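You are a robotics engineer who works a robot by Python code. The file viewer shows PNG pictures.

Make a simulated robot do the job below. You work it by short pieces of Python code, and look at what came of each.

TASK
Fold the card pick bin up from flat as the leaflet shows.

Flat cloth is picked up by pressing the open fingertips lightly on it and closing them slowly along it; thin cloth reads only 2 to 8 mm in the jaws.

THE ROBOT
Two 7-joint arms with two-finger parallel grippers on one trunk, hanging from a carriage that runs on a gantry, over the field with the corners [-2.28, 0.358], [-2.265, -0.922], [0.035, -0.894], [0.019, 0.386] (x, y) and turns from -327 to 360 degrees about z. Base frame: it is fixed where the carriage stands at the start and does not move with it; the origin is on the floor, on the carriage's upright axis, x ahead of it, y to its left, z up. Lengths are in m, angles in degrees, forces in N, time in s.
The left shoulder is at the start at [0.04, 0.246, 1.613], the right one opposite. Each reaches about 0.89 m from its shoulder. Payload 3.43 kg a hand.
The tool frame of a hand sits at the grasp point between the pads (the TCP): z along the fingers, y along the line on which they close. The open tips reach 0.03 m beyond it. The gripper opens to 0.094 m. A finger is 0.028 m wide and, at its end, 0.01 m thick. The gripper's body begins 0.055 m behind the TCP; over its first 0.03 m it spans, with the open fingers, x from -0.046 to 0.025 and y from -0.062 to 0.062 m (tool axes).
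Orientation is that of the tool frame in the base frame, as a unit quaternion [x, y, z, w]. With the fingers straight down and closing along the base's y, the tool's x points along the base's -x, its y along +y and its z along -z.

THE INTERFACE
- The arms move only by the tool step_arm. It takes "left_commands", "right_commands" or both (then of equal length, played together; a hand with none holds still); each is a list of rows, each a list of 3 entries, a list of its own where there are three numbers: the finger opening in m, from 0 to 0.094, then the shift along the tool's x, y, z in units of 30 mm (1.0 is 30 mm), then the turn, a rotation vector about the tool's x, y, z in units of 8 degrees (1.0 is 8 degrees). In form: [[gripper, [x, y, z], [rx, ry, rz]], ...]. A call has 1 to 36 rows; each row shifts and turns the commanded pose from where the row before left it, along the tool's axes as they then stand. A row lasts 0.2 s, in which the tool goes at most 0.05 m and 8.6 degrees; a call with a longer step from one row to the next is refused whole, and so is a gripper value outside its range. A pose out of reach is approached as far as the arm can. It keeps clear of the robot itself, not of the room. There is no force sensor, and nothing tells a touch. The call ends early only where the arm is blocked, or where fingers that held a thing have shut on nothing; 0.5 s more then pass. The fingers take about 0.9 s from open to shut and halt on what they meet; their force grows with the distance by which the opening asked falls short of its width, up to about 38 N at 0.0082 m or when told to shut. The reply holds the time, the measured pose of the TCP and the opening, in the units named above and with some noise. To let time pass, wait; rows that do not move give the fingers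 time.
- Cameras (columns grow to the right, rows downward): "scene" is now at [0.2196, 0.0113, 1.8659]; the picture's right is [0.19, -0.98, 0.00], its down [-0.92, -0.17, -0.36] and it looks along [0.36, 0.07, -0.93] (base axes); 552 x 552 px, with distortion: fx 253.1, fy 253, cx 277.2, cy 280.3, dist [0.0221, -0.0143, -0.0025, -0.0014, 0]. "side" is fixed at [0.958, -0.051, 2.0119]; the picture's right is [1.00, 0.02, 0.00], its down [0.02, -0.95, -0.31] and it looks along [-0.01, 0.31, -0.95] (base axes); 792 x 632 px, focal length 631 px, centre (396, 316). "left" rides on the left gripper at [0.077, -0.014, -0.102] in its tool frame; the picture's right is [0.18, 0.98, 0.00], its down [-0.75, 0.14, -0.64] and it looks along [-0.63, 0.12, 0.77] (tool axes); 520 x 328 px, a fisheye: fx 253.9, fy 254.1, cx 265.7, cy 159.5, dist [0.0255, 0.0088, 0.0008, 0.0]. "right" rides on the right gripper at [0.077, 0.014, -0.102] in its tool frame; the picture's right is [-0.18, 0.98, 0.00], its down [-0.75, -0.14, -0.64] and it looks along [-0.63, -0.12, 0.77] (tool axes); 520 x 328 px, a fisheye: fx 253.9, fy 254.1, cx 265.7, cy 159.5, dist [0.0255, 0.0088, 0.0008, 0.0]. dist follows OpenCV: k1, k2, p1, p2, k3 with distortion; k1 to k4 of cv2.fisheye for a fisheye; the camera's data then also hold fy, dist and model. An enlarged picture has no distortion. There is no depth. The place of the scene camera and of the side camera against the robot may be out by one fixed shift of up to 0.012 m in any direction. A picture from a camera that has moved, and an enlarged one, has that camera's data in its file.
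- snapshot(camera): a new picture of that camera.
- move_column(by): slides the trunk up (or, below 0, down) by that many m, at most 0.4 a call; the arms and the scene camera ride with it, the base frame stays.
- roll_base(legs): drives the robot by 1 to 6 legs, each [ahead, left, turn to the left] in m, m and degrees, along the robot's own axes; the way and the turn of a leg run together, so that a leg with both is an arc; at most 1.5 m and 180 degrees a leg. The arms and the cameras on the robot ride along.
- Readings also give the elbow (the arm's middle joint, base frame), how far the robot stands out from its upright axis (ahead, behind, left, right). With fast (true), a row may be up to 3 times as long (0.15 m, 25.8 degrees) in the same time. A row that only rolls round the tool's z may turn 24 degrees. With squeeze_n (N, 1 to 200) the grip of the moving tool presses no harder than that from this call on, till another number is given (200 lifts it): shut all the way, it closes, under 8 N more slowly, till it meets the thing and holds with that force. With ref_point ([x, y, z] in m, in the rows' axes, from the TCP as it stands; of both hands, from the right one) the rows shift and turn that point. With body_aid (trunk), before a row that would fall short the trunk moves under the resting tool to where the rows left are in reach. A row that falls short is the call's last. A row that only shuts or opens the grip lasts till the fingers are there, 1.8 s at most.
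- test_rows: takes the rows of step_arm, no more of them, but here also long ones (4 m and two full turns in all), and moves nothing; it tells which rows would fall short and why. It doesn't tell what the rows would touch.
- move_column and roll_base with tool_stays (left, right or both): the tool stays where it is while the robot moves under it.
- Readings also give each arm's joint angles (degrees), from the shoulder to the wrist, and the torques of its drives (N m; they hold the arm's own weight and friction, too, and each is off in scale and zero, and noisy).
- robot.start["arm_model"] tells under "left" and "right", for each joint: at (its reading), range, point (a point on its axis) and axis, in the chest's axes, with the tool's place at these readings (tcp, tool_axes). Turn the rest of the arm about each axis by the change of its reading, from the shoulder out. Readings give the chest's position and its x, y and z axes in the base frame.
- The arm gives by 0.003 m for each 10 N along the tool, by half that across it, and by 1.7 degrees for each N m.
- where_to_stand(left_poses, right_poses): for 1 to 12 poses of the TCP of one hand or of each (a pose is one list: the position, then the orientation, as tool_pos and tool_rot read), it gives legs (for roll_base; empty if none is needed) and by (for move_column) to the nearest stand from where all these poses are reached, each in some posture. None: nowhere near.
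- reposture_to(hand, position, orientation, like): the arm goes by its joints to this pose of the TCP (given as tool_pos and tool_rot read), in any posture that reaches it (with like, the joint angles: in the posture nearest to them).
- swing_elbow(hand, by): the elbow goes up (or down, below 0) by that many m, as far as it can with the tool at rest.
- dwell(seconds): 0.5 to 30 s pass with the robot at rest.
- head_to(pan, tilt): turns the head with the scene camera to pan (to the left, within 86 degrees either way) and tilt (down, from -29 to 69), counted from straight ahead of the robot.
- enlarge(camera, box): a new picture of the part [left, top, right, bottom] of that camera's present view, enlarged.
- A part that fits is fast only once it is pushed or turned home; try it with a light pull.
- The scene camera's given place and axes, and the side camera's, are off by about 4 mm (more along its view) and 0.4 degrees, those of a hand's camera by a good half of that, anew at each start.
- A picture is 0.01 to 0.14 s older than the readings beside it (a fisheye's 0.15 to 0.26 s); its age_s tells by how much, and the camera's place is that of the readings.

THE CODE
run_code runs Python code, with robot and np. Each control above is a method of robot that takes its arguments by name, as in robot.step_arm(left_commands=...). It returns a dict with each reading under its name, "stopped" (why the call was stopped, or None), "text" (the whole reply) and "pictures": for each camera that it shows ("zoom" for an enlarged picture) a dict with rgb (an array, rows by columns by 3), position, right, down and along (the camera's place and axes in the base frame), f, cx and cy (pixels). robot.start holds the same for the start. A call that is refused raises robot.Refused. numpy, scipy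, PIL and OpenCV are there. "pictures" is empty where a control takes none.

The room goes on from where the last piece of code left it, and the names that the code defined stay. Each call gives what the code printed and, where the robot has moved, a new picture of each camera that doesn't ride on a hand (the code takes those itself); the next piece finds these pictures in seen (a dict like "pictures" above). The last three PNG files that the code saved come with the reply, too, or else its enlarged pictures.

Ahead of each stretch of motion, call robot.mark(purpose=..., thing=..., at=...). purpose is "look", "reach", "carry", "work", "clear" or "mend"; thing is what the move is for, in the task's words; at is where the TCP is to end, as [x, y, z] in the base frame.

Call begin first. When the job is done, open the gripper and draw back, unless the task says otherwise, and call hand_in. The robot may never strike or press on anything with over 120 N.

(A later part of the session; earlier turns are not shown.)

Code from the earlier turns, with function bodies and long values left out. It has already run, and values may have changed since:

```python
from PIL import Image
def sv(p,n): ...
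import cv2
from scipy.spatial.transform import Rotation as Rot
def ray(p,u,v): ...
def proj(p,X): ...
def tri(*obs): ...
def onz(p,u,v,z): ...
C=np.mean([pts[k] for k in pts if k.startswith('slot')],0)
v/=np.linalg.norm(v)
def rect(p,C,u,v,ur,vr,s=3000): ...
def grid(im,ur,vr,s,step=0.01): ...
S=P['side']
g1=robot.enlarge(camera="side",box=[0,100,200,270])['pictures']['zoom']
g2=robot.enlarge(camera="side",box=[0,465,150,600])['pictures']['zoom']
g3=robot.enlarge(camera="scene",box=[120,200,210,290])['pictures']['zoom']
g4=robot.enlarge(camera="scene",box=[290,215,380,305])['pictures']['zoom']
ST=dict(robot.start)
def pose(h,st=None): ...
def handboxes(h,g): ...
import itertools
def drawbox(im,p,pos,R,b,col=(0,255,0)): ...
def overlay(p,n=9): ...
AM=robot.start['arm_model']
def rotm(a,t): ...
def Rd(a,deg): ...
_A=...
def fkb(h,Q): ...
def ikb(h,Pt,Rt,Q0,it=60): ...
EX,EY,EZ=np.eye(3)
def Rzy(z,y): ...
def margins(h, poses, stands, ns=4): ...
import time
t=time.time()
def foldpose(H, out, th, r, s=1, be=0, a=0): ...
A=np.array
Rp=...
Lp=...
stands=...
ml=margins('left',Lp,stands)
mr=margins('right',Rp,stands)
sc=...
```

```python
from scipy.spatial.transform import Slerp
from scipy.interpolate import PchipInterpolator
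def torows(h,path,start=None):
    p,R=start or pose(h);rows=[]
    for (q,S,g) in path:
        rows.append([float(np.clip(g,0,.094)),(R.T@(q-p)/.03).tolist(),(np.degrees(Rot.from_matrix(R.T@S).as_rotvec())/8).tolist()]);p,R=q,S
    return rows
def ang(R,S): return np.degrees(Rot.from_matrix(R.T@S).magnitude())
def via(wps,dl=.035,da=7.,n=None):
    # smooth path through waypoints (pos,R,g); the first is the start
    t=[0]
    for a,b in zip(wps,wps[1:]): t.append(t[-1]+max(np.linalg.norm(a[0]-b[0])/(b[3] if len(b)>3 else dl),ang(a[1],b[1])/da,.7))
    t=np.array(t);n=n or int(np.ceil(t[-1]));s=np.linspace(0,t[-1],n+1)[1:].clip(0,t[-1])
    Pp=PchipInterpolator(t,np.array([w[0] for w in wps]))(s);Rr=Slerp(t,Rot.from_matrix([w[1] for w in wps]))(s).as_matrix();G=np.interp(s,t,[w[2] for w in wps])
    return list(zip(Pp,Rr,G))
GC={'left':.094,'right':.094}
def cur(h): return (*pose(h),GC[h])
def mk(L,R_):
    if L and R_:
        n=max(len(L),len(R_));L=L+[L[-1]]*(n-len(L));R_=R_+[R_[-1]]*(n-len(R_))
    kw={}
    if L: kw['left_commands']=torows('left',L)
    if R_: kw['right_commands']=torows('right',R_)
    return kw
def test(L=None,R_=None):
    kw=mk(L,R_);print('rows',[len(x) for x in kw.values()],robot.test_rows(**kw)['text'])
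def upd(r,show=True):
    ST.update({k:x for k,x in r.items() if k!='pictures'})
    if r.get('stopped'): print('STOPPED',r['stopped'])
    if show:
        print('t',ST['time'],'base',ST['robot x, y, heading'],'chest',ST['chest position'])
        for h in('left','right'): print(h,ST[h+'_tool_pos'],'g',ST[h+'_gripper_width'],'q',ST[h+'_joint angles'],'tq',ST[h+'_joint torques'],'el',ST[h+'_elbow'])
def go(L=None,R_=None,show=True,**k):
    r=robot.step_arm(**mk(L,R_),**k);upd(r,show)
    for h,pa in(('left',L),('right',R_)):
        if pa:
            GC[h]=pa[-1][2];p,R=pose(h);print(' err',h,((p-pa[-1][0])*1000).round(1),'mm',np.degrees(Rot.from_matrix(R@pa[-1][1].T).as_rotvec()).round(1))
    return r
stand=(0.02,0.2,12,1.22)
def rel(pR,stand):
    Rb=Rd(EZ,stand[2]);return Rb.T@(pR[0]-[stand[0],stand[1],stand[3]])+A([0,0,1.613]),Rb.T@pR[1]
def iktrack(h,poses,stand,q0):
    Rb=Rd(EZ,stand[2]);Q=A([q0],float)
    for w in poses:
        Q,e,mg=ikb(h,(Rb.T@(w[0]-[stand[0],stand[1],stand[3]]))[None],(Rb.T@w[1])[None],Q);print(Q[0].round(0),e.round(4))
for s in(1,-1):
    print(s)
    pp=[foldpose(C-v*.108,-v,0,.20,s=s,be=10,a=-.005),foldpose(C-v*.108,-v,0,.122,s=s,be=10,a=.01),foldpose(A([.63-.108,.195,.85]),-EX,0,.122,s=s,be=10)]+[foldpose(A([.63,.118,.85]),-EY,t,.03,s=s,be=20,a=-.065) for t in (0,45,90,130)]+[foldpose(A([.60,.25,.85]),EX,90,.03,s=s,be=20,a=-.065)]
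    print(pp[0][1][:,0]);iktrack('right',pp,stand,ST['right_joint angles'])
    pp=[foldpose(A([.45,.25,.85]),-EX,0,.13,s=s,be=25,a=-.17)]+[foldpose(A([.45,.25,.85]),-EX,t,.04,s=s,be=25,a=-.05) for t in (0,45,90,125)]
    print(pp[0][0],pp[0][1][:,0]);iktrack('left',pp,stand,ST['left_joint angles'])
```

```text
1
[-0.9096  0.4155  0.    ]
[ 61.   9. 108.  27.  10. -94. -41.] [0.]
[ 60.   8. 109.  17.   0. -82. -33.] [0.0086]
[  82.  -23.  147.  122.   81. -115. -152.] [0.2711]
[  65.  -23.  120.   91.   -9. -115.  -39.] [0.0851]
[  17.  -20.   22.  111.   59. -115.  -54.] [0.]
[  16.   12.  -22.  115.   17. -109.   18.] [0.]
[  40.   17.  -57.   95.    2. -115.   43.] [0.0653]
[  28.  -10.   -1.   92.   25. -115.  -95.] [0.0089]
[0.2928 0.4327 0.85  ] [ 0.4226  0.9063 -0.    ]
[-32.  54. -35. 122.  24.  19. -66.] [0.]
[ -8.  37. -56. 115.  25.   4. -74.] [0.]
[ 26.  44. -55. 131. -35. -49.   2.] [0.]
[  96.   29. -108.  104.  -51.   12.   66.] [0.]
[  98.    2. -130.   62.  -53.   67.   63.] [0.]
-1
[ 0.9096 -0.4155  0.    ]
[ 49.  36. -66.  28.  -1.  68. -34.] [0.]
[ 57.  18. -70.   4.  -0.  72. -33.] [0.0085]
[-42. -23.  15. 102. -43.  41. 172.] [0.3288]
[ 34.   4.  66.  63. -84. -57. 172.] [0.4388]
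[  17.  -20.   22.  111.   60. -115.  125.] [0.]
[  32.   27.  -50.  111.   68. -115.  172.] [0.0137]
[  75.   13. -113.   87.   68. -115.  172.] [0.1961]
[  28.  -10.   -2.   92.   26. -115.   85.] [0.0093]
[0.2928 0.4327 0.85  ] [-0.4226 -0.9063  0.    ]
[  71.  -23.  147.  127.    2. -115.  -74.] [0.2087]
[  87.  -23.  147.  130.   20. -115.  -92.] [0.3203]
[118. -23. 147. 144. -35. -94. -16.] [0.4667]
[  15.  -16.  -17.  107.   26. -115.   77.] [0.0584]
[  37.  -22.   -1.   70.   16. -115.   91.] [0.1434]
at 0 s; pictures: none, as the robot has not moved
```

```python
def iktrack(h,poses,stand,q0,pr=True):
    Rb=Rd(EZ,stand[2]);Q=A([q0],float);o=A([stand[0],stand[1],stand[3]])
    p,R,_,_=fkb(h,Q);last=(Rb@p[0]+o,Rb@R[0],0);out=[]
    for w in poses:
        w=(w[0],w[1],0);me=0
        for x in via([last,w]):
            Q,e,mg=ikb(h,(Rb.T@(x[0]-o))[None],(Rb.T@x[1])[None],Q,it=14);me=max(me,e[0])
        last=w;J=fkb(h,Q)[2][0]@Rb.T+o;out.append((Q[0],J))
        if pr: print('  ',Q[0].round(0),round(me,4),'elbow',J[3].round(2))
    return out
stand=(0.02,0.19,15,1.22)
for s in(1,-1):
    print(s)
    pp=[foldpose(C-v*.108,-v,0,.20,s=s,be=15,a=-.01),foldpose(C-v*.108,-v,0,.122,s=s,be=15,a=.01),foldpose(A([.56,.13,.85]),-A([.707,.707,0]),0,.122,s=s,be=15),foldpose(A([.63-.108,.195,.85]),-EX,0,.122,s=s,be=15)]+[foldpose(A([.63,.118,.85]),-EY,t,.03,s=s,be=20,a=-.065) for t in (0,45,90,130)]+[foldpose(A([.60,.25,.85]),EX,90,.03,s=s,be=20,a=-.065)]
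    print(pp[0][1][:,0]);iktrack('right',pp,stand,ST['right_joint angles'])
    pp=[foldpose(A([.45,.25,.85]),-EX,0,.13,s=s,be=25,a=-.17)]+[foldpose(A([.45,.25,.85]),-EX,t,.04,s=s,be=25,a=-.05) for t in (0,45,90,125)]
    print(pp[0][0],pp[0][1][:,0]);iktrack('left',pp,stand,ST['left_joint angles'])
```

```text
1
[-0.8699  0.4932  0.    ]
   [ 63.   6. 106.  40.  41. -98. -70.] 0.0061 elbow [ 0.42 -0.02  1.06]
   [ 65.   5. 115.  29.  28. -84. -60.] 0.0 elbow [ 0.43 -0.02  1.07]
   [  75.  -23.  147.  120.   22. -115.  -82.] 0.0877 elbow [0.38 0.15 1.11]
   [  83.  -23.  147.  119.   84. -115. -159.] 0.2807 elbow [0.39 0.16 1.15]
   [  65.  -23.  122.   93.   -8. -115.  -40.] 0.2496 elbow [0.37 0.14 1.07]
   [  79.  -23.  127.  114.  -79. -115.    4.] 0.1382 elbow [0.4  0.15 1.14]
   [  13.   11.  -18.  117.   12. -109.   22.] 0.2824 elbow [ 0.24 -0.06  0.9 ]
   [  38.   18.  -55.   96.   -0. -115.   45.] 0.0735 elbow [ 0.35 -0.06  0.97]
   [  27.  -10.    1.   95.   22. -115.  -92.] 0.0533 elbow [0.28 0.06 0.93]
[0.2928 0.4327 0.85  ] [ 0.4226  0.9063 -0.    ]
   [-16.  61. -54. 120.  33.  18. -61.] 0.0 elbow [-0.11  0.7   1.03]
   [ -2.  38. -60. 114.  25.   3. -71.] 0.0 elbow [-0.05  0.62  0.94]
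   [ 26.  41. -53. 129. -39. -47.   1.] 0.0 elbow [0.07 0.67 0.98]
   [  93.   27. -104.  101.  -55.   12.   62.] 0.0 elbow [0.27 0.64 1.23]
   [  98.   -3. -133.   58.  -53.   71.   61.] 0.0 elbow [0.33 0.49 1.24]
-1
[ 0.8699 -0.4932  0.    ]
   [ 37.  45. -52.  49.  -5.  53. -39.] 0.0 elbow [ 0.34 -0.21  1.02]
   [ 46.  34. -58.  35.  -5.  53. -39.] 0.0 elbow [ 0.38 -0.14  1.03]
   [-25.  56. -42. 118.  48.   9. -57.] 0.0 elbow [ 0.13 -0.32  1.02]
   [-28. -14. -45. 100.  66.  28. -99.] 0.0 elbow [-0.03  0.03  0.92]
   [  5.  59. -41.  93.   2.  40. -44.] 0.0 elbow [ 0.23 -0.3   1.03]
   [ 29.  71. -47. 116. -35.  -7. -43.] 0.0 elbow [ 0.28 -0.32  1.11]
   [ 103.   38. -117.  113.  -68.  -18.   -2.] 0.0 elbow [ 0.44 -0.14  1.27]
   [ 106.   -9. -141.   85.  -82.    8.    3.] 0.0 elbow [0.42 0.12 1.29]
   [  97.   38. -111.   91.  -54.   12. -110.] 0.0 elbow [ 0.44 -0.15  1.24]
[0.2928 0.4327 0.85  ] [-0.4226 -0.9063  0.    ]
   [  -1.  -23.   54.  138.   82. -115.  -80.] 0.3758 elbow [0.04 0.34 0.9 ]
   [   1.  -23.   30.  125.   84. -115.  -98.] 0.3571 elbow [0.05 0.33 0.9 ]
   [ -7. -23. -16. 127.  84. -89. -23.] 0.3207 elbow [0.02 0.3  0.91]
   [  17.  -16.  -18.  105.   27. -115.   75.] 0.0583 elbow [0.14 0.37 0.92]
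   [  38.  -23.   -2.   66.   15. -115.   91.] 0.1352 elbow [0.24 0.37 0.99]
at 0 s; pictures: none, as the robot has not moved
```

```python
s=-1
ppR=[foldpose(C-v*.108,-v,0,.20,s=s,be=15,a=-.01),foldpose(C-v*.108,-v,0,.122,s=s,be=15,a=.01),foldpose(A([.56,.13,.85]),-A([.707,.707,0]),0,.122,s=s,be=15),foldpose(A([.63-.108,.195,.85]),-EX,0,.122,s=s,be=15)]+[foldpose(A([.63,.118,.85]),-EY,t,.03,s=s,be=20,a=-.065) for t in (0,45,90,110,130,90)]+[foldpose(A([.60,.25,.85]),EX,90,.03,s=s,be=20,a=-.065)]
ppL=[foldpose(A([.45,.25,.85]),-EX,0,.13,s=1,be=25,a=-.17)]+[foldpose(A([.45,.25,.85]),-EX,t,.04,s=1,be=25,a=-.05) for t in (0,45,90,110,125)]
test([(*rel(ppL[0],stand),.094)],[(*rel(x,stand),.094) for x in ppR])
test([(*rel(x,stand),.094) for x in ppL],[(*rel(ppR[0],stand),.094)])
print(rel(ppL[0],stand),rel(ppR[0],stand))
```

```text
rows [11, 11] every row is in reach
rows [6, 6] every row is in reach
(array([0.3263, 0.1638, 1.243 ]), array([[ 0.6428,  0.    ,  0.766 ],
       [ 0.766 ,  0.    , -0.6428],
       [ 0.    ,  1.    ,  0.    ]])) (array([ 0.6573, -0.375 ,  1.244 ]), array([[ 0.7127,  0.    ,  0.7015],
       [-0.7015,  0.    ,  0.7127],
       [ 0.    , -1.    ,  0.    ]]))
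at 0 s; pictures: scene, side
```

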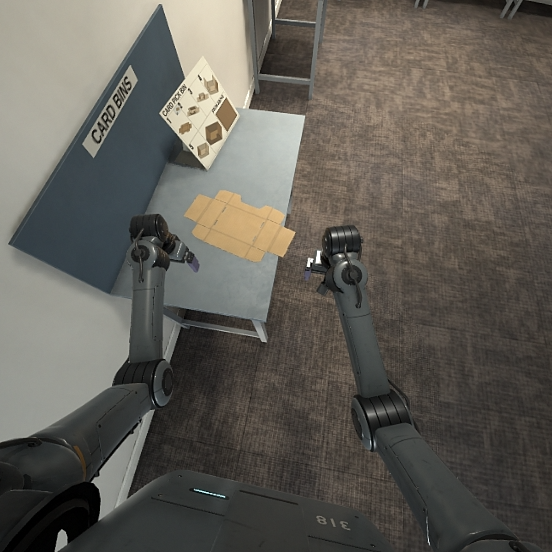

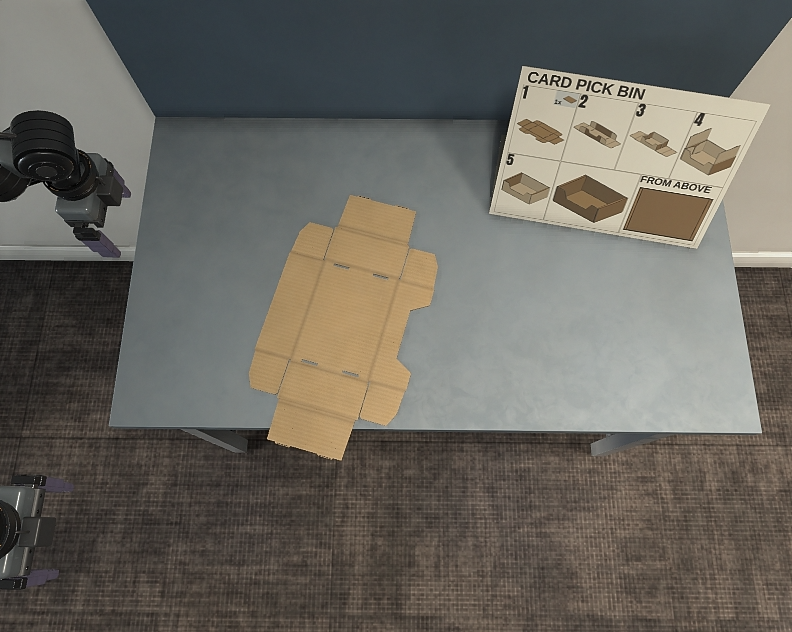

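```python
print('wall',onz(S,60,262,0),onz(S,770,268,0))
Lw=foldpose(A([.44,.25,.86]),-EX,0,.13,s=1,be=20,a=-.15)
robot.mark(purpose="reach",thing="card pick bin blank (overhanging flap)",at=ppR[1][0].tolist())
go(via([cur('left'),(*rel(Lw,stand),.05)],da=8),via([cur('right'),(*rel(ppR[0],stand),.05)],da=8))
print(ST['stands out'])
for h in('left','right'): print(Rd(EZ,15)@A(ST[h+'_elbow'])+[.02,.19,-.393])
```

```text
wall [-0.2183  0.7767  0.    ] [2.2276 0.8036 0.    ]
t 4.7 base [-0.0, -0.0001, 0.1] chest [-0.0002, -0.0009, 1.6129]
left [0.3102, 0.1443, 1.2501] g 0.0488 q [-38.3, 43.3, -27.4, 124.5, 14.2, 16.8, -74.6] tq [-1.63, 5.25, 3.53, 10.59, 0.31, 0.95, 0.07] el [-0.0957, 0.4656, 1.3968]
right [0.6585, -0.3746, 1.244] g 0.049 q [36.1, 43.8, -47.4, 47.5, -12.0, 53.3, -44.6] tq [18.06, 10.82, 7.55, 3.5, 1.3, 0.7, 0.12] el [0.212, -0.4663, 1.4125]
 err left [ 0.3 -0.7 -2.9] mm [ 0.1 -0.1  0.1]
 err right [1.2 0.4 0. ] mm [0.1 0.  0.1]
[0.689, 0.176, 0.55, 0.576]
[-0.1929  0.615   1.0038]
[ 0.3455 -0.2055  1.0195]
at 5 s; pictures: scene, side
```

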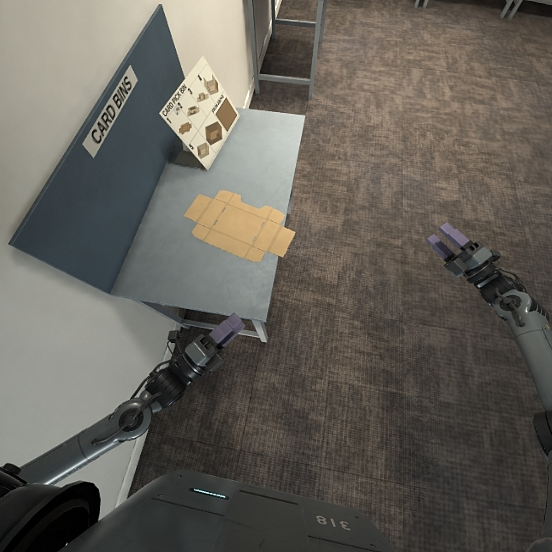

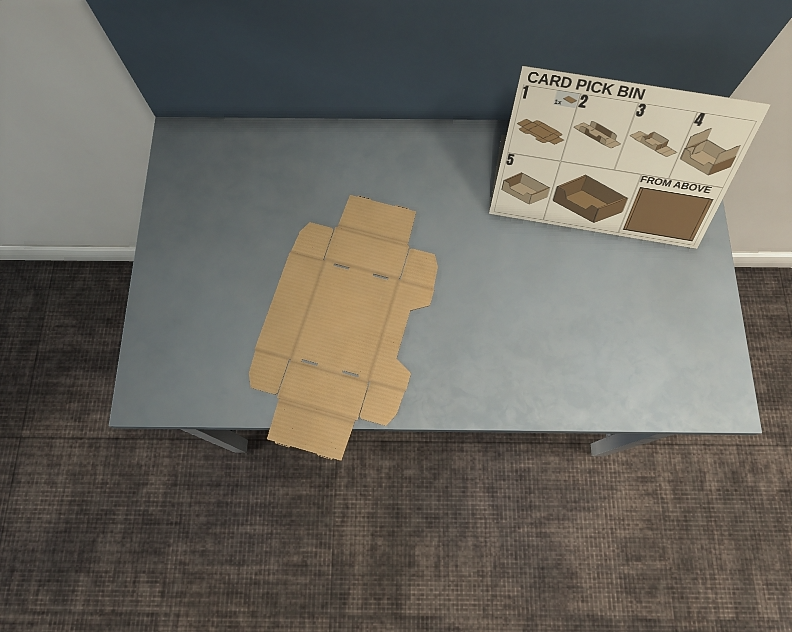

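```python
d=Rd(EZ,-7.5)@A([.016,.19,0])
r=robot.roll_base(legs=[[float(d[0]),float(d[1]),15]]);upd(r);print(ppR[0][0])
```

```text
t 6.5 base [0.0147, 0.1833, 14.9] chest [0.0159, 0.1835, 1.6134]
left [0.2793, 0.4035, 1.2507] g 0.0488 q [-38.3, 43.3, -27.4, 124.5, 14.2, 16.7, -74.6] tq [-1.38, 5.08, 3.35, 10.48, 0.27, 0.97, 0.05] el [-0.1953, 0.6118, 1.3932]
right [0.748, -0.0107, 1.2447] g 0.049 q [36.1, 43.8, -47.4, 47.5, -12.0, 53.3, -44.6] tq [19.02, 10.22, 7.28, 3.06, 1.31, 0.76, 0.06] el [0.3365, -0.2089, 1.4172]
[ 0.7519 -0.0021  0.851 ]
at 6 s; pictures: scene, side
```

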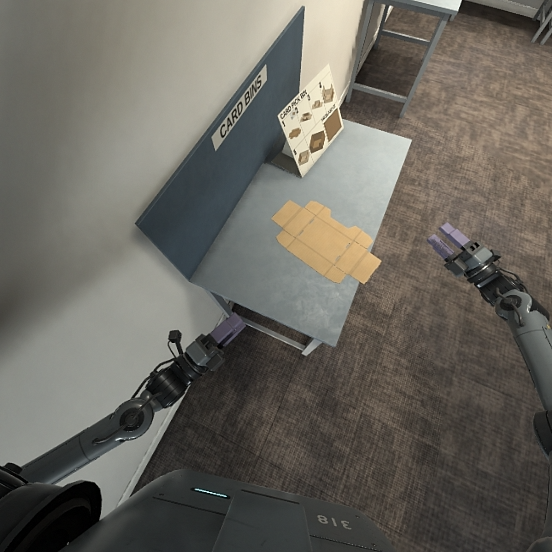

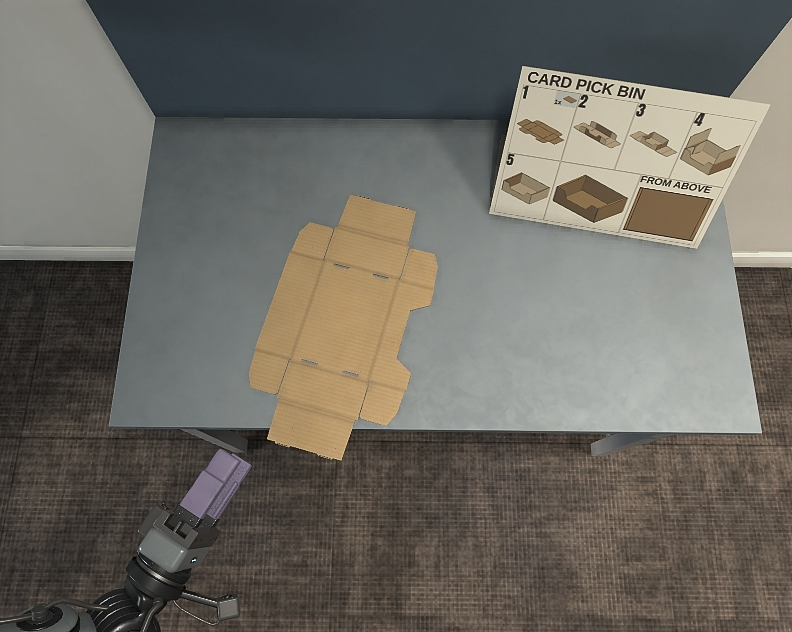

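```python
def zoom(cam,X,half):
    p=robot.snapshot(camera=cam)['pictures'][cam];q=proj(p,X)[0];H,W=p['rgb'].shape[:2]
    r=half*p['f']/abs((A(X)-p['position'])@p['along']) if cam in('side','scene') else half*p['f']/np.linalg.norm(A(X)-p['position'])
    rx=r*W/H
    b=[max(0,q[0]-rx),max(0,q[1]-r),min(W,q[0]+rx),min(H,q[1]+r)]
    z=robot.enlarge(camera=cam,box=[int(round(x)) for x in b])['pictures']['zoom'];z['st']=dict(ST);return z
cal0=zoom('side',pose('right')[0],.07);cal0s=zoom('scene',C,.28);cal0f=zoom('scene',pose('right')[0],.12)
r=robot.move_column(by=-0.394);upd(r)
pr=robot.snapshot(camera='right')['pictures']['right'];Image.fromarray(pr['rgb']).resize((1040,656),Image.BICUBIC).save('a.png')
cal1=zoom('side',A([.78,.05,.85]),.1);Image.fromarray(overlay(cal1,6)).save('b.png')
cal1s=zoom('scene',A([.78,.05,.85]),.12);Image.fromarray(overlay(cal1s,6)).save('c.png')
```

```text
t 12.0 base [0.0147, 0.1838, 14.9] chest [0.0168, 0.1842, 1.2185]
left [0.2778, 0.4039, 0.8568] g 0.0488 q [-38.3, 43.3, -27.4, 124.6, 14.2, 16.7, -74.6] tq [-1.11, 4.51, 3.07, 10.03, 0.2, 1.05, 0.07] el [-0.1972, 0.6129, 1.0007]
right [0.748, -0.0094, 0.8501] g 0.049 q [36.1, 43.9, -47.4, 47.7, -11.8, 53.2, -44.4] tq [18.05, 10.1, 7.16, 2.92, 1.32, 0.84, 0.04] el [0.3385, -0.2101, 1.0201]
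at 12 s; pictures: scene, side, a.png, b.png, c.png
```

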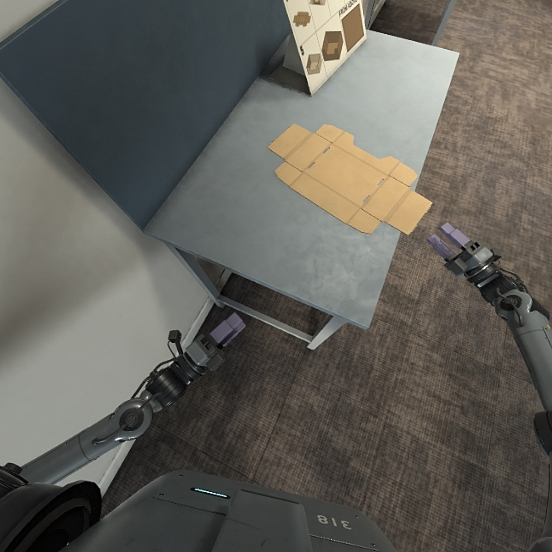

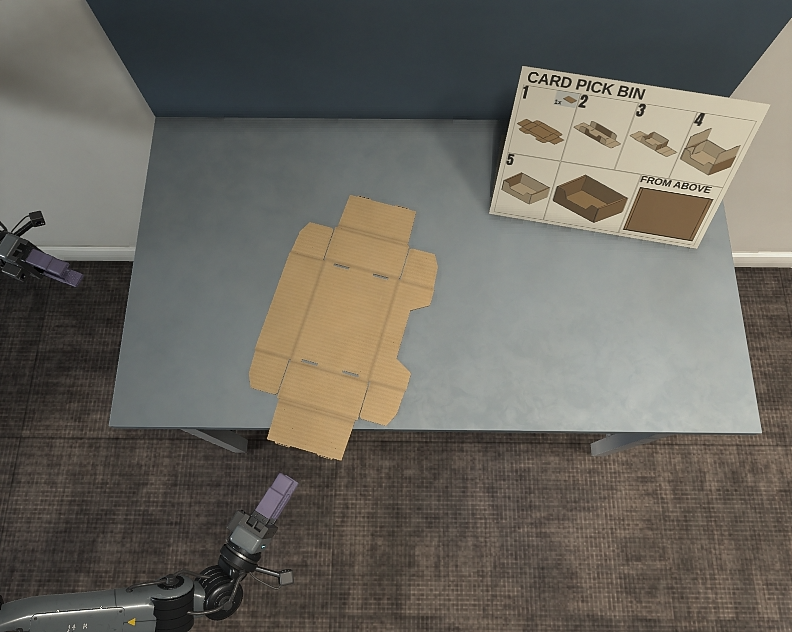

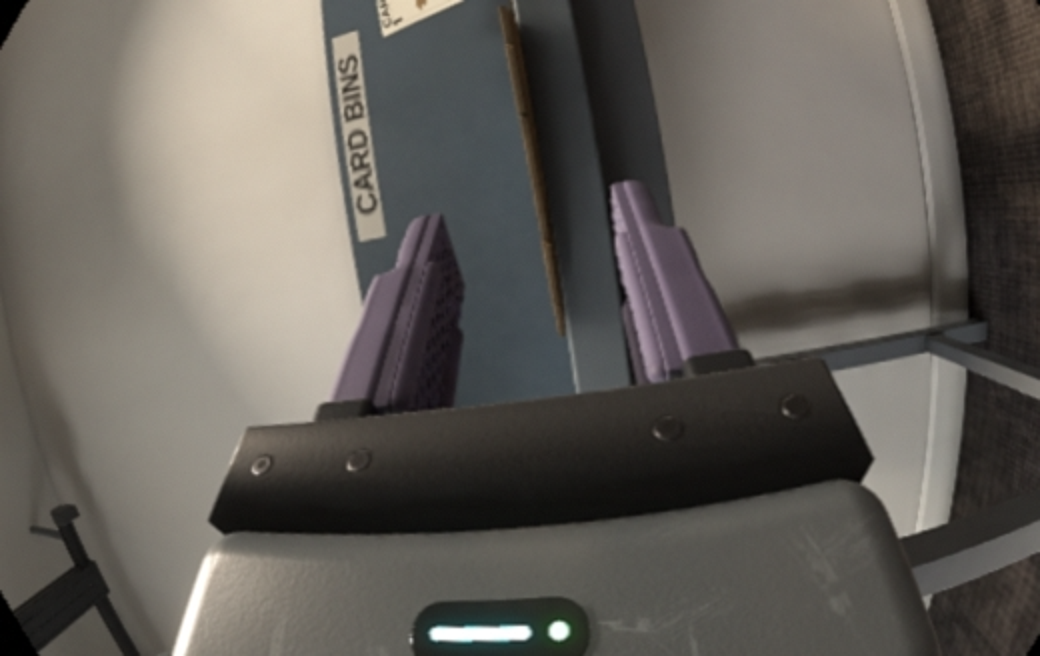

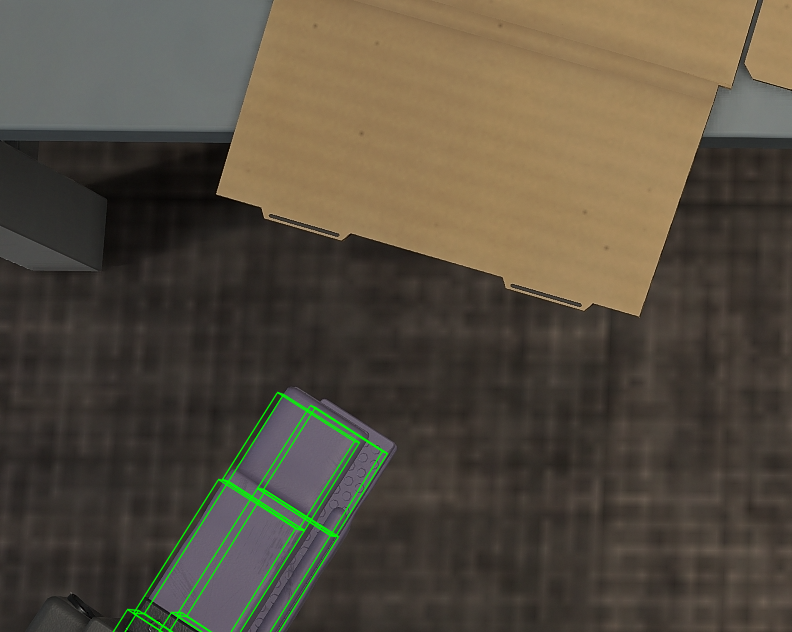

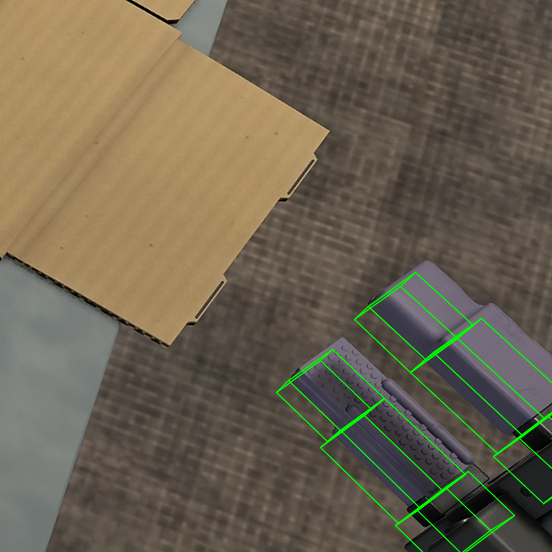

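```python
zr=robot.enlarge(camera='right',box=[150,0,420,175])['pictures']['zoom']
im=overlay(zr,6)
c3=onz(cal1,640,316,.851)-[.003,.002,0];c4=onz(cal1,217,194,.851)-[.003,.002,0];print(c3,c4)
im=cv2.resize(im,None,fx=2,fy=2,interpolation=cv2.INTER_CUBIC)
for z in (.84,.845,.85,.855):
    for t in (0,.5,1):
        X=c3*(1-t)+c4*t;X[2]=z;q=proj(zr,X)[0]*2+.5;cv2.circle(im,(int(round(q[0])),int(round(q[1]))),2,(255,0,0),-1)
Image.fromarray(im).save('a.png');print(zr['position'],zr['f'])
```

```text
[0.8545 0.0494 0.851 ] [0.7175 0.0848 0.851 ]
[ 0.7638 -0.1354  0.8358] 383.0
at 12 s; pictures: a.png
```

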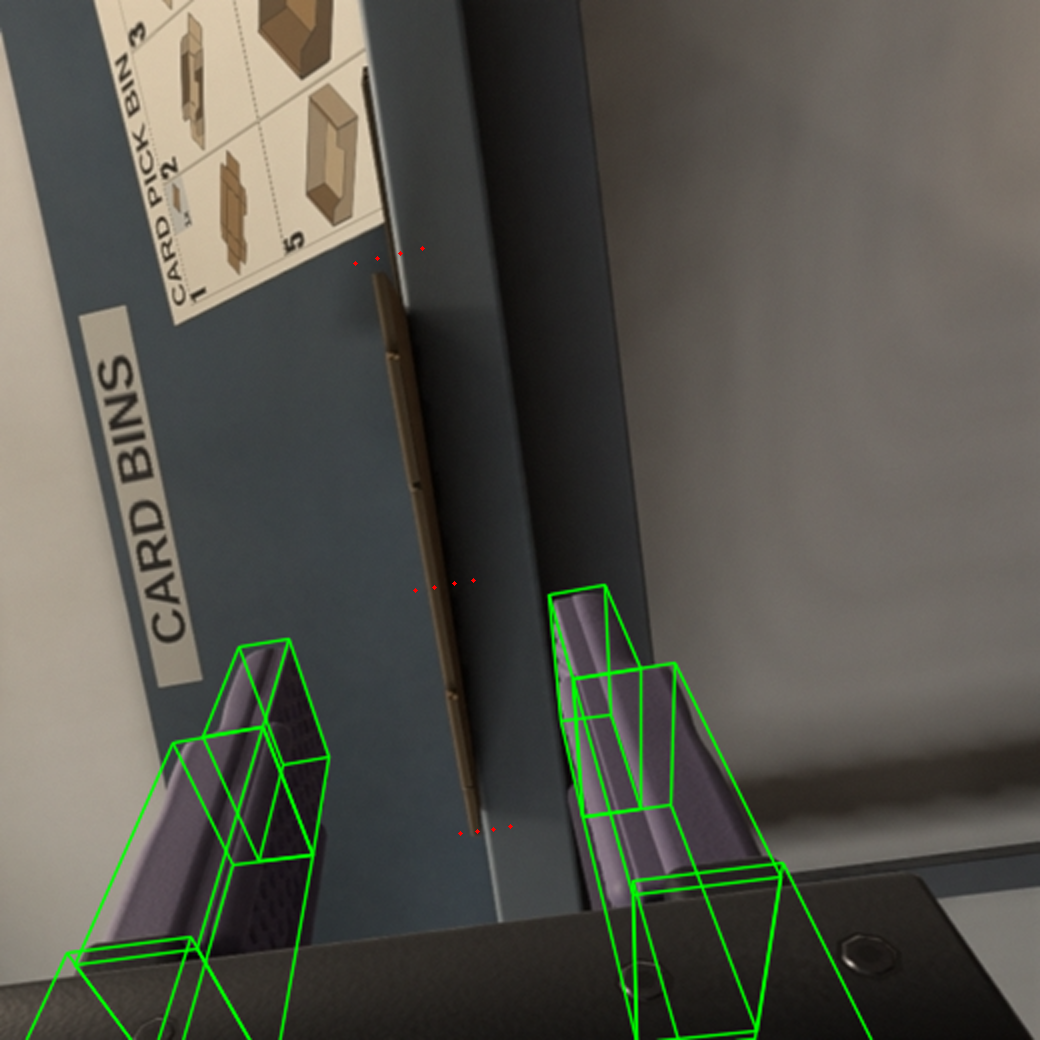

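```python
ZM=.851
C0=C-A([.003,.002,0])
gp=foldpose(C0-v*.108,-v,0,.122,s=-1,be=15,a=.008)
print(gp[0]+gp[1]@[-.014,0,.03],gp[0]+gp[1]@[.014,0,.03])
robot.mark(purpose="reach",thing="card pick bin blank (overhanging flap)",at=gp[0].tolist())
pa=via([cur('right'),(*gp,.022)],dl=.022)+[(*gp,0)]
test(None,pa);go(None,pa)
zr=robot.enlarge(camera='right',box=[150,0,420,175])['pictures']['zoom'];sv(zr,'a.png')
```

```text
[0.7885 0.0999 0.851 ] [0.8129 0.0861 0.851 ]
rows [5] every row is in reach
t 14.3 base [0.0147, 0.1838, 14.9] chest [0.0169, 0.1842, 1.2185]
left [0.278, 0.4038, 0.8565] g 0.0488 q [-38.2, 43.3, -27.4, 124.6, 14.2, 16.7, -74.6] tq [-1.38, 4.62, 3.42, 10.62, 0.3, 0.93, 0.05] el [-0.1963, 0.6135, 0.998]
right [0.7878, 0.0662, 0.8496] g 0.006 q [46.3, 32.4, -54.0, 33.9, -11.8, 53.1, -45.5] tq [20.75, 6.42, 5.58, 2.53, 1.1, 0.37, 0.0] el [0.382, -0.14, 1.0271]
 err right [ 1.9 -0.7 -1.4] mm [ 0.1  0.1 -0. ]
at 14 s; pictures: scene, side, a.png
```

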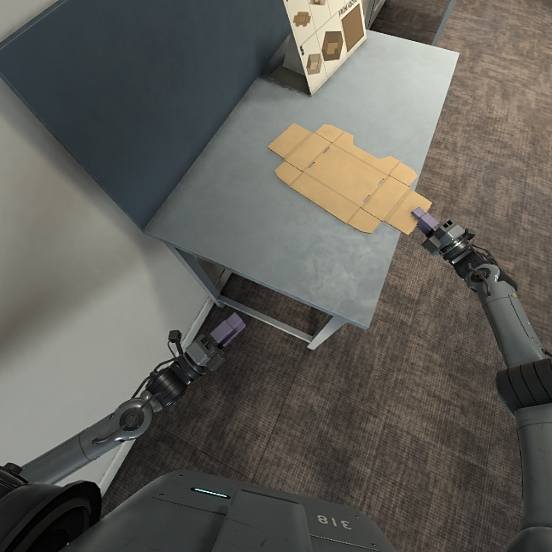

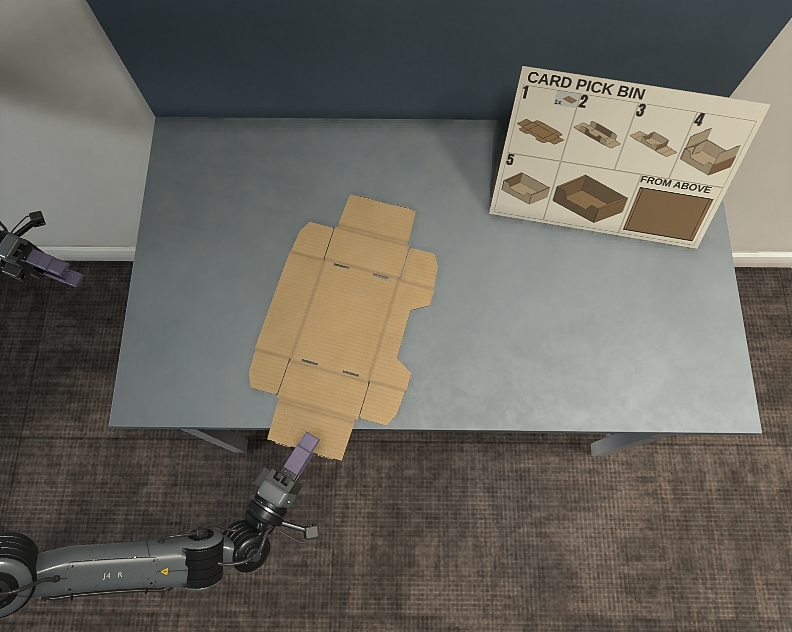

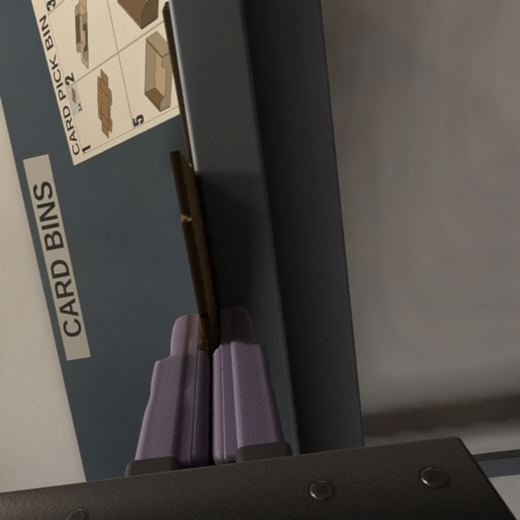

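```python
r=robot.snapshot(camera='right');print(r.keys(),r['text'],r['pictures']['right']['position'])
zr=robot.enlarge(camera='right',box=[225,70,330,175])['pictures']['zoom'];sv(zr,'a.png');print(zr['f'],zr['position'])
z=zoom('scene',C,.26);sv(z,'b.png')
z=zoom('side',C,.28);sv(z,'c.png')
```

```text
dict_keys(['stopped', 'text', 'taken', 'pictures']) taken [ 0.8033 -0.0599  0.8358]
1190.3 [ 0.8033 -0.0599  0.8358]
at 14 s; pictures: a.png, b.png, c.png
```

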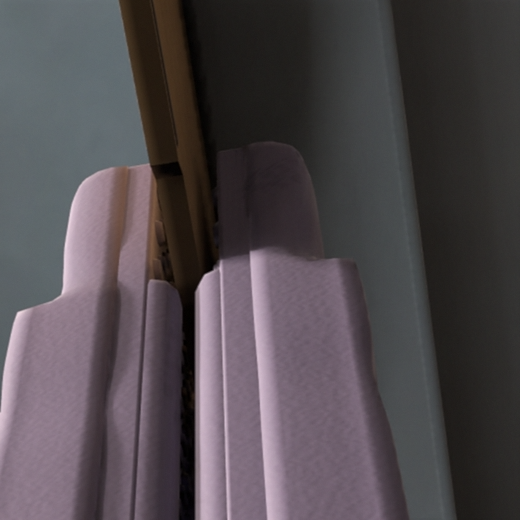

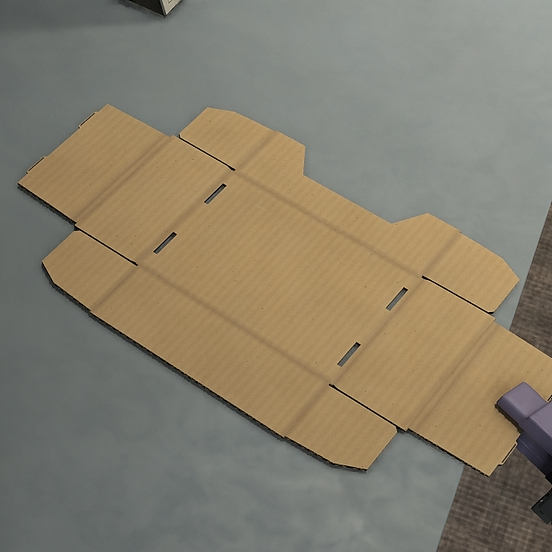

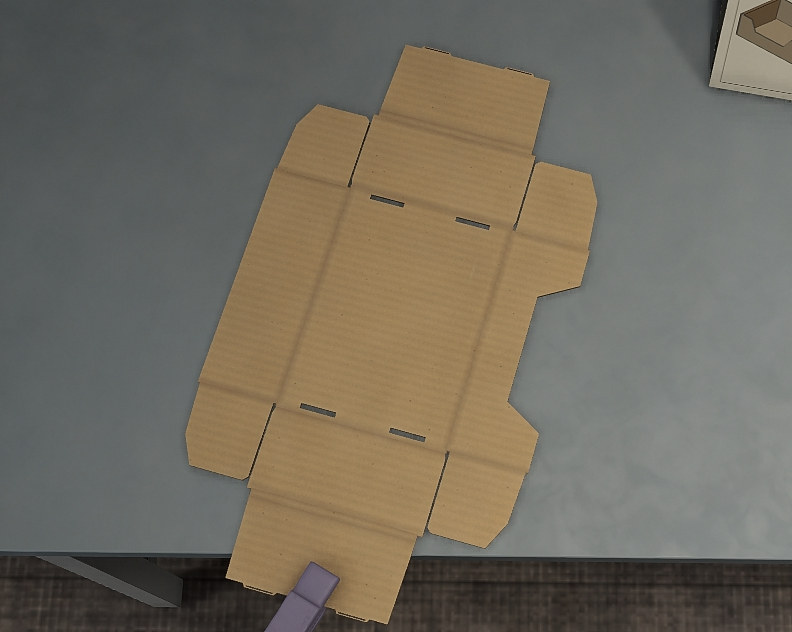

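```python
zl=robot.enlarge(camera='left',box=[140,70,380,230])['pictures']['zoom']
zl2=robot.enlarge(camera='left',box=[280,90,370,215])['pictures']['zoom']
zl3=robot.enlarge(camera='left',box=[155,80,235,200])['pictures']['zoom']
Image.fromarray(np.hstack([zl3['rgb'],zl2['rgb']])).resize((1560,780),Image.BICUBIC).save('a.png')
z=zoom('scene',pose('left')[0],.06);z2=zoom('scene',pose('right')[0],.06);Image.fromarray(np.hstack([z['rgb'],z2['rgb']])).save('b.png')
zr=robot.enlarge(camera='right',box=[235,90,305,205])['pictures']['zoom'];Image.fromarray(np.hstack([zr['rgb'],overlay(zr,6)])).resize((1560,780),Image.BICUBIC).save('c.png')
```

```text
at 14 s; pictures: a.png, b.png, c.png
```

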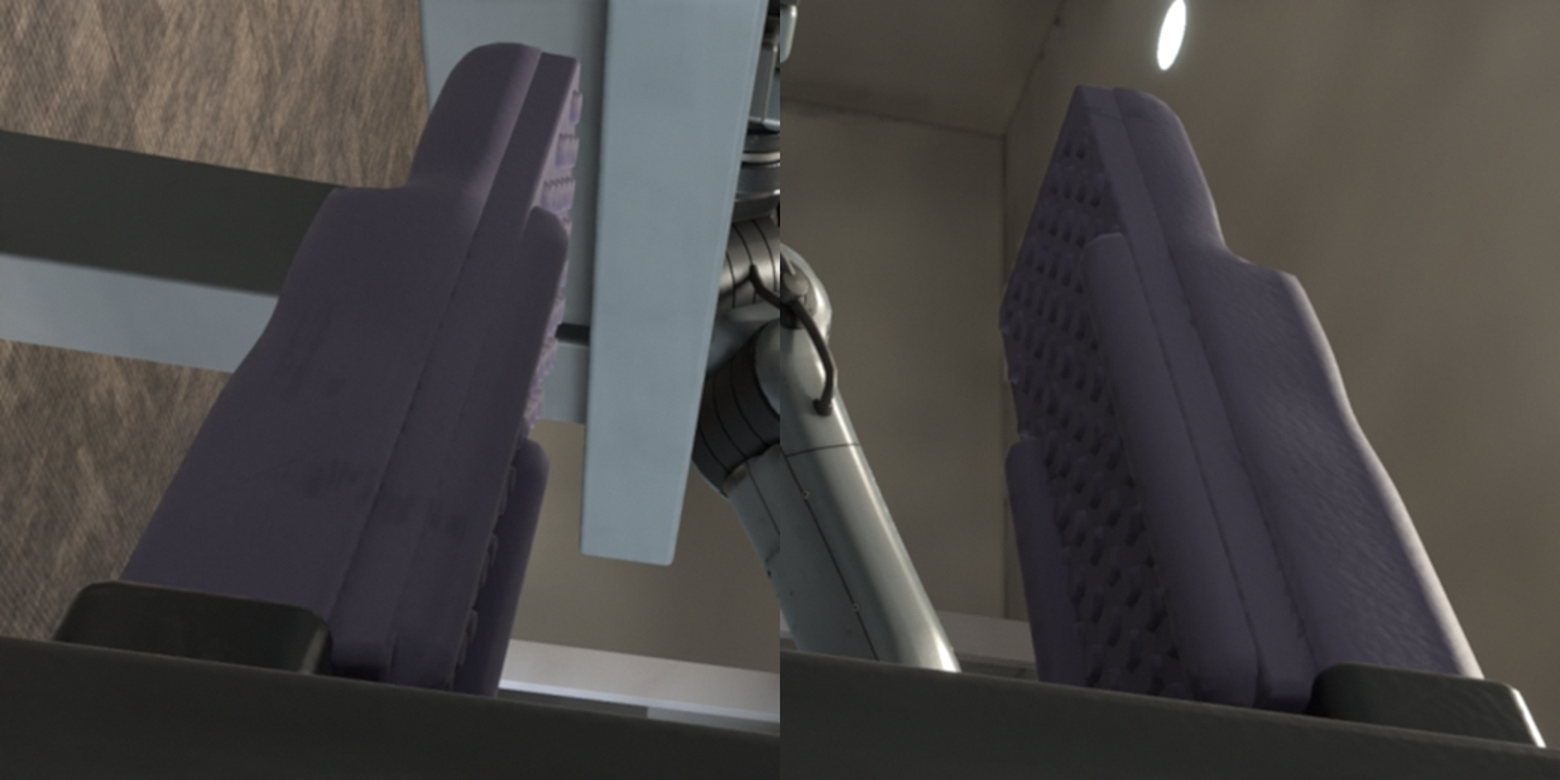

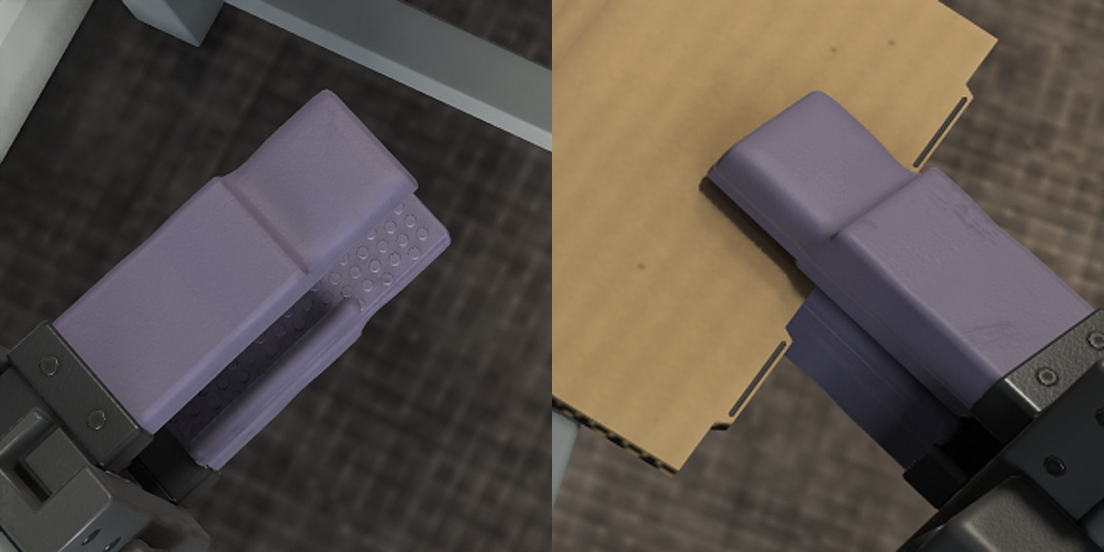

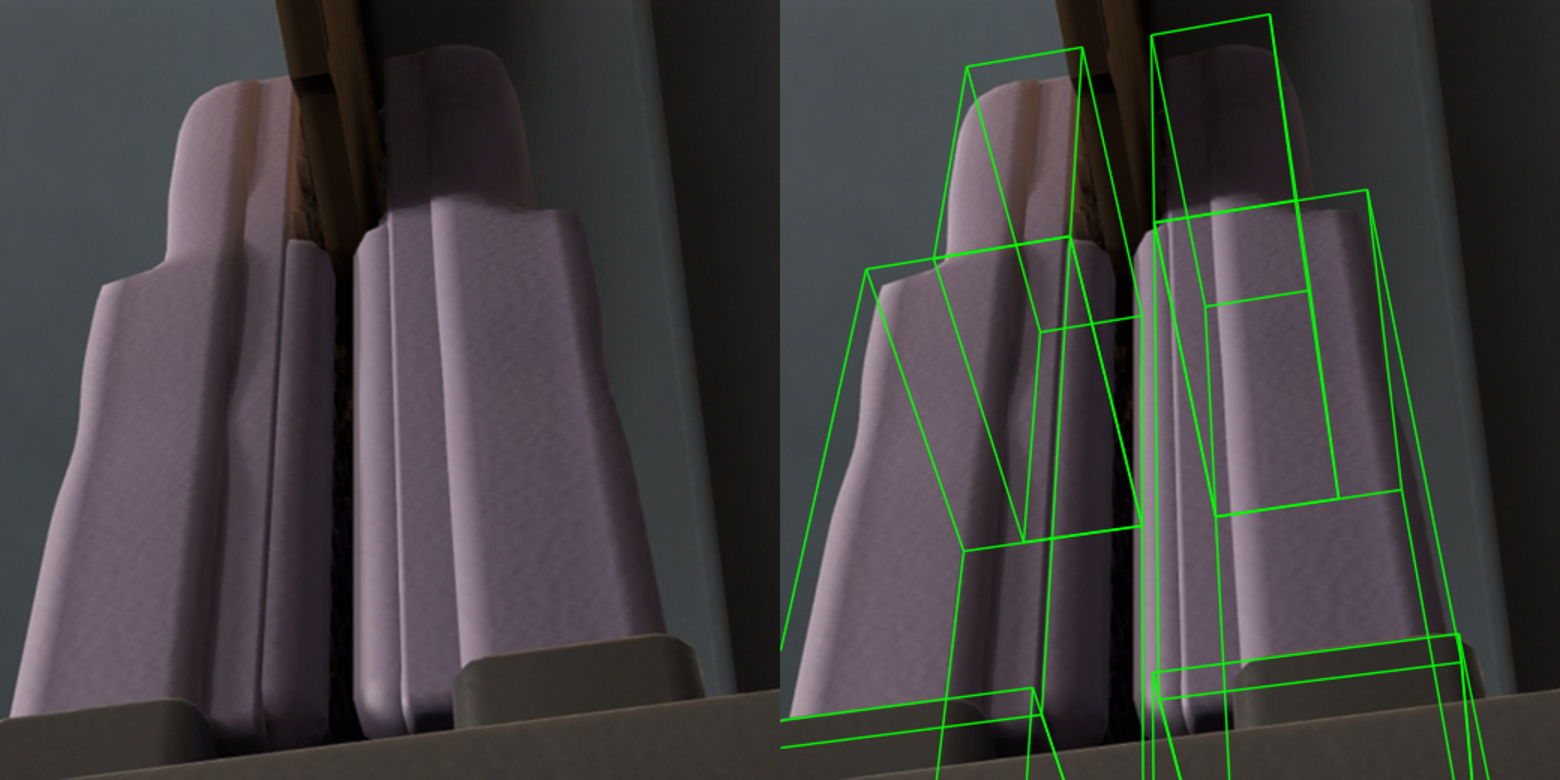

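```python
p0,R0=pose('right');tip0=p0+R0@[0,0,.03]
W=A([tip0[:2],[.77,.088],[.6,.085],[.45,.084],[.41,.092],[.395,.12],[.393,.183]])
tt=np.r_[0,np.cumsum(np.linalg.norm(np.diff(W,axis=0),axis=1))];n=27
ss=np.linspace(0,1,n+1);ss=.6*ss+.4*(3*ss**2-2*ss**3)
T=PchipInterpolator(tt,W)(ss*tt[-1]);phi=[-14.55]
for a,b in zip(T,T[1:]):
    uu=A([np.cos(np.radians(phi[-1])),np.sin(np.radians(phi[-1]))]);phi.append(phi[-1]+np.degrees((b-a)@uu/.335))
phi=A(phi);print(phi[-1]);phi=phi[0]+(phi-phi[0])*(-89.4-phi[0])/(phi[-1]-phi[0])
def handpts(h,p,R,g,sp=.004,sel=slice(None)):
    out=[]
    for b in handboxes(h,g)[sel]:
        ax=[np.linspace(lo,hi,max(2,int(np.ceil((hi-lo)/sp))+1)) for lo,hi in b];G=np.stack(np.meshgrid(*ax,indexing='ij'),-1)
        m=np.ones(G.shape[:3],bool);m[1:-1,1:-1,1:-1]=False;out.append(G[m])
    return np.vstack(out)@R.T+p
TX,TY,TZ=.426,.105,.8495
def dtable(X):
    Y=(X-[TX,TY,TZ])@Rd(EZ,.6);d=np.stack([-Y[:,0],-Y[:,1],Y[:,2]],1)
    return (np.linalg.norm(d.clip(0),axis=1)+np.minimum(d.max(1),0)).min()
drag=[]
for t,f in zip(T[1:],phi[1:]):
    R=Rd(EZ,f-phi[0])@gp[1];p=A([*t,.8525])-R@[0,0,.03];drag.append((p,R,0))
    c=p+Rd(EZ,f-phi[0])@(C0-p0)
    print(t,round(f),c[:2],round(dtable(handpts('right',p,R,.006)),3))
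test(None,drag)
```

```text
-80.4030717968936
[0.7911 0.0904] -17 [0.8474 0.3139] 0.011
[0.7781 0.0886] -19 [0.8434 0.3096] 0.012
[0.7637 0.0878] -22 [0.839  0.3055] 0.012
[0.748  0.0873] -24 [0.8339 0.3011] 0.012
[0.7311 0.0868] -27 [0.828  0.2958] 0.012
[0.7132 0.0864] -30 [0.8213 0.2899] 0.012
[0.6944 0.0861] -34 [0.8136 0.2833] 0.011
[0.6749 0.0858] -37 [0.8049 0.276 ] 0.011
[0.6546 0.0855] -40 [0.7952 0.2681] 0.01
[0.6338 0.0853] -43 [0.7844 0.2597] 0.01
[0.6126 0.0851] -46 [0.7725 0.251 ] 0.009
[0.5912 0.0849] -49 [0.7596 0.2421] 0.009
[0.5695 0.0847] -52 [0.7458 0.2331] 0.009
[0.5477 0.0845] -55 [0.7311 0.224 ] 0.009
[0.526  0.0843] -58 [0.7156 0.2152] 0.008
[0.5044 0.0842] -60 [0.6997 0.2066] 0.008
[0.4833 0.0841] -63 [0.6834 0.1984] 0.008
[0.4626 0.084 ] -65 [0.6669 0.1906] 0.008
[0.4423 0.0843] -67 [0.6503 0.1834] 0.007
[0.4214 0.0879] -70 [0.6337 0.1774] 0.007
[0.4068 0.0944] -72 [0.6227 0.1749] 0.02
[0.397 0.111] -76 [0.6177 0.1773] 0.029
[0.3945 0.1275] -79 [0.6185 0.1815] 0.03
[0.3938 0.1427] -82 [0.6202 0.1855] 0.03
[0.3933 0.1571] -84 [0.6215 0.1892] 0.03
[0.3931 0.1706] -87 [0.6224 0.1925] 0.029
[0.393 0.183] -89 [0.6231 0.1954] 0.029
rows [27] every row is in reach
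at 14 s; pictures: scene, side
```

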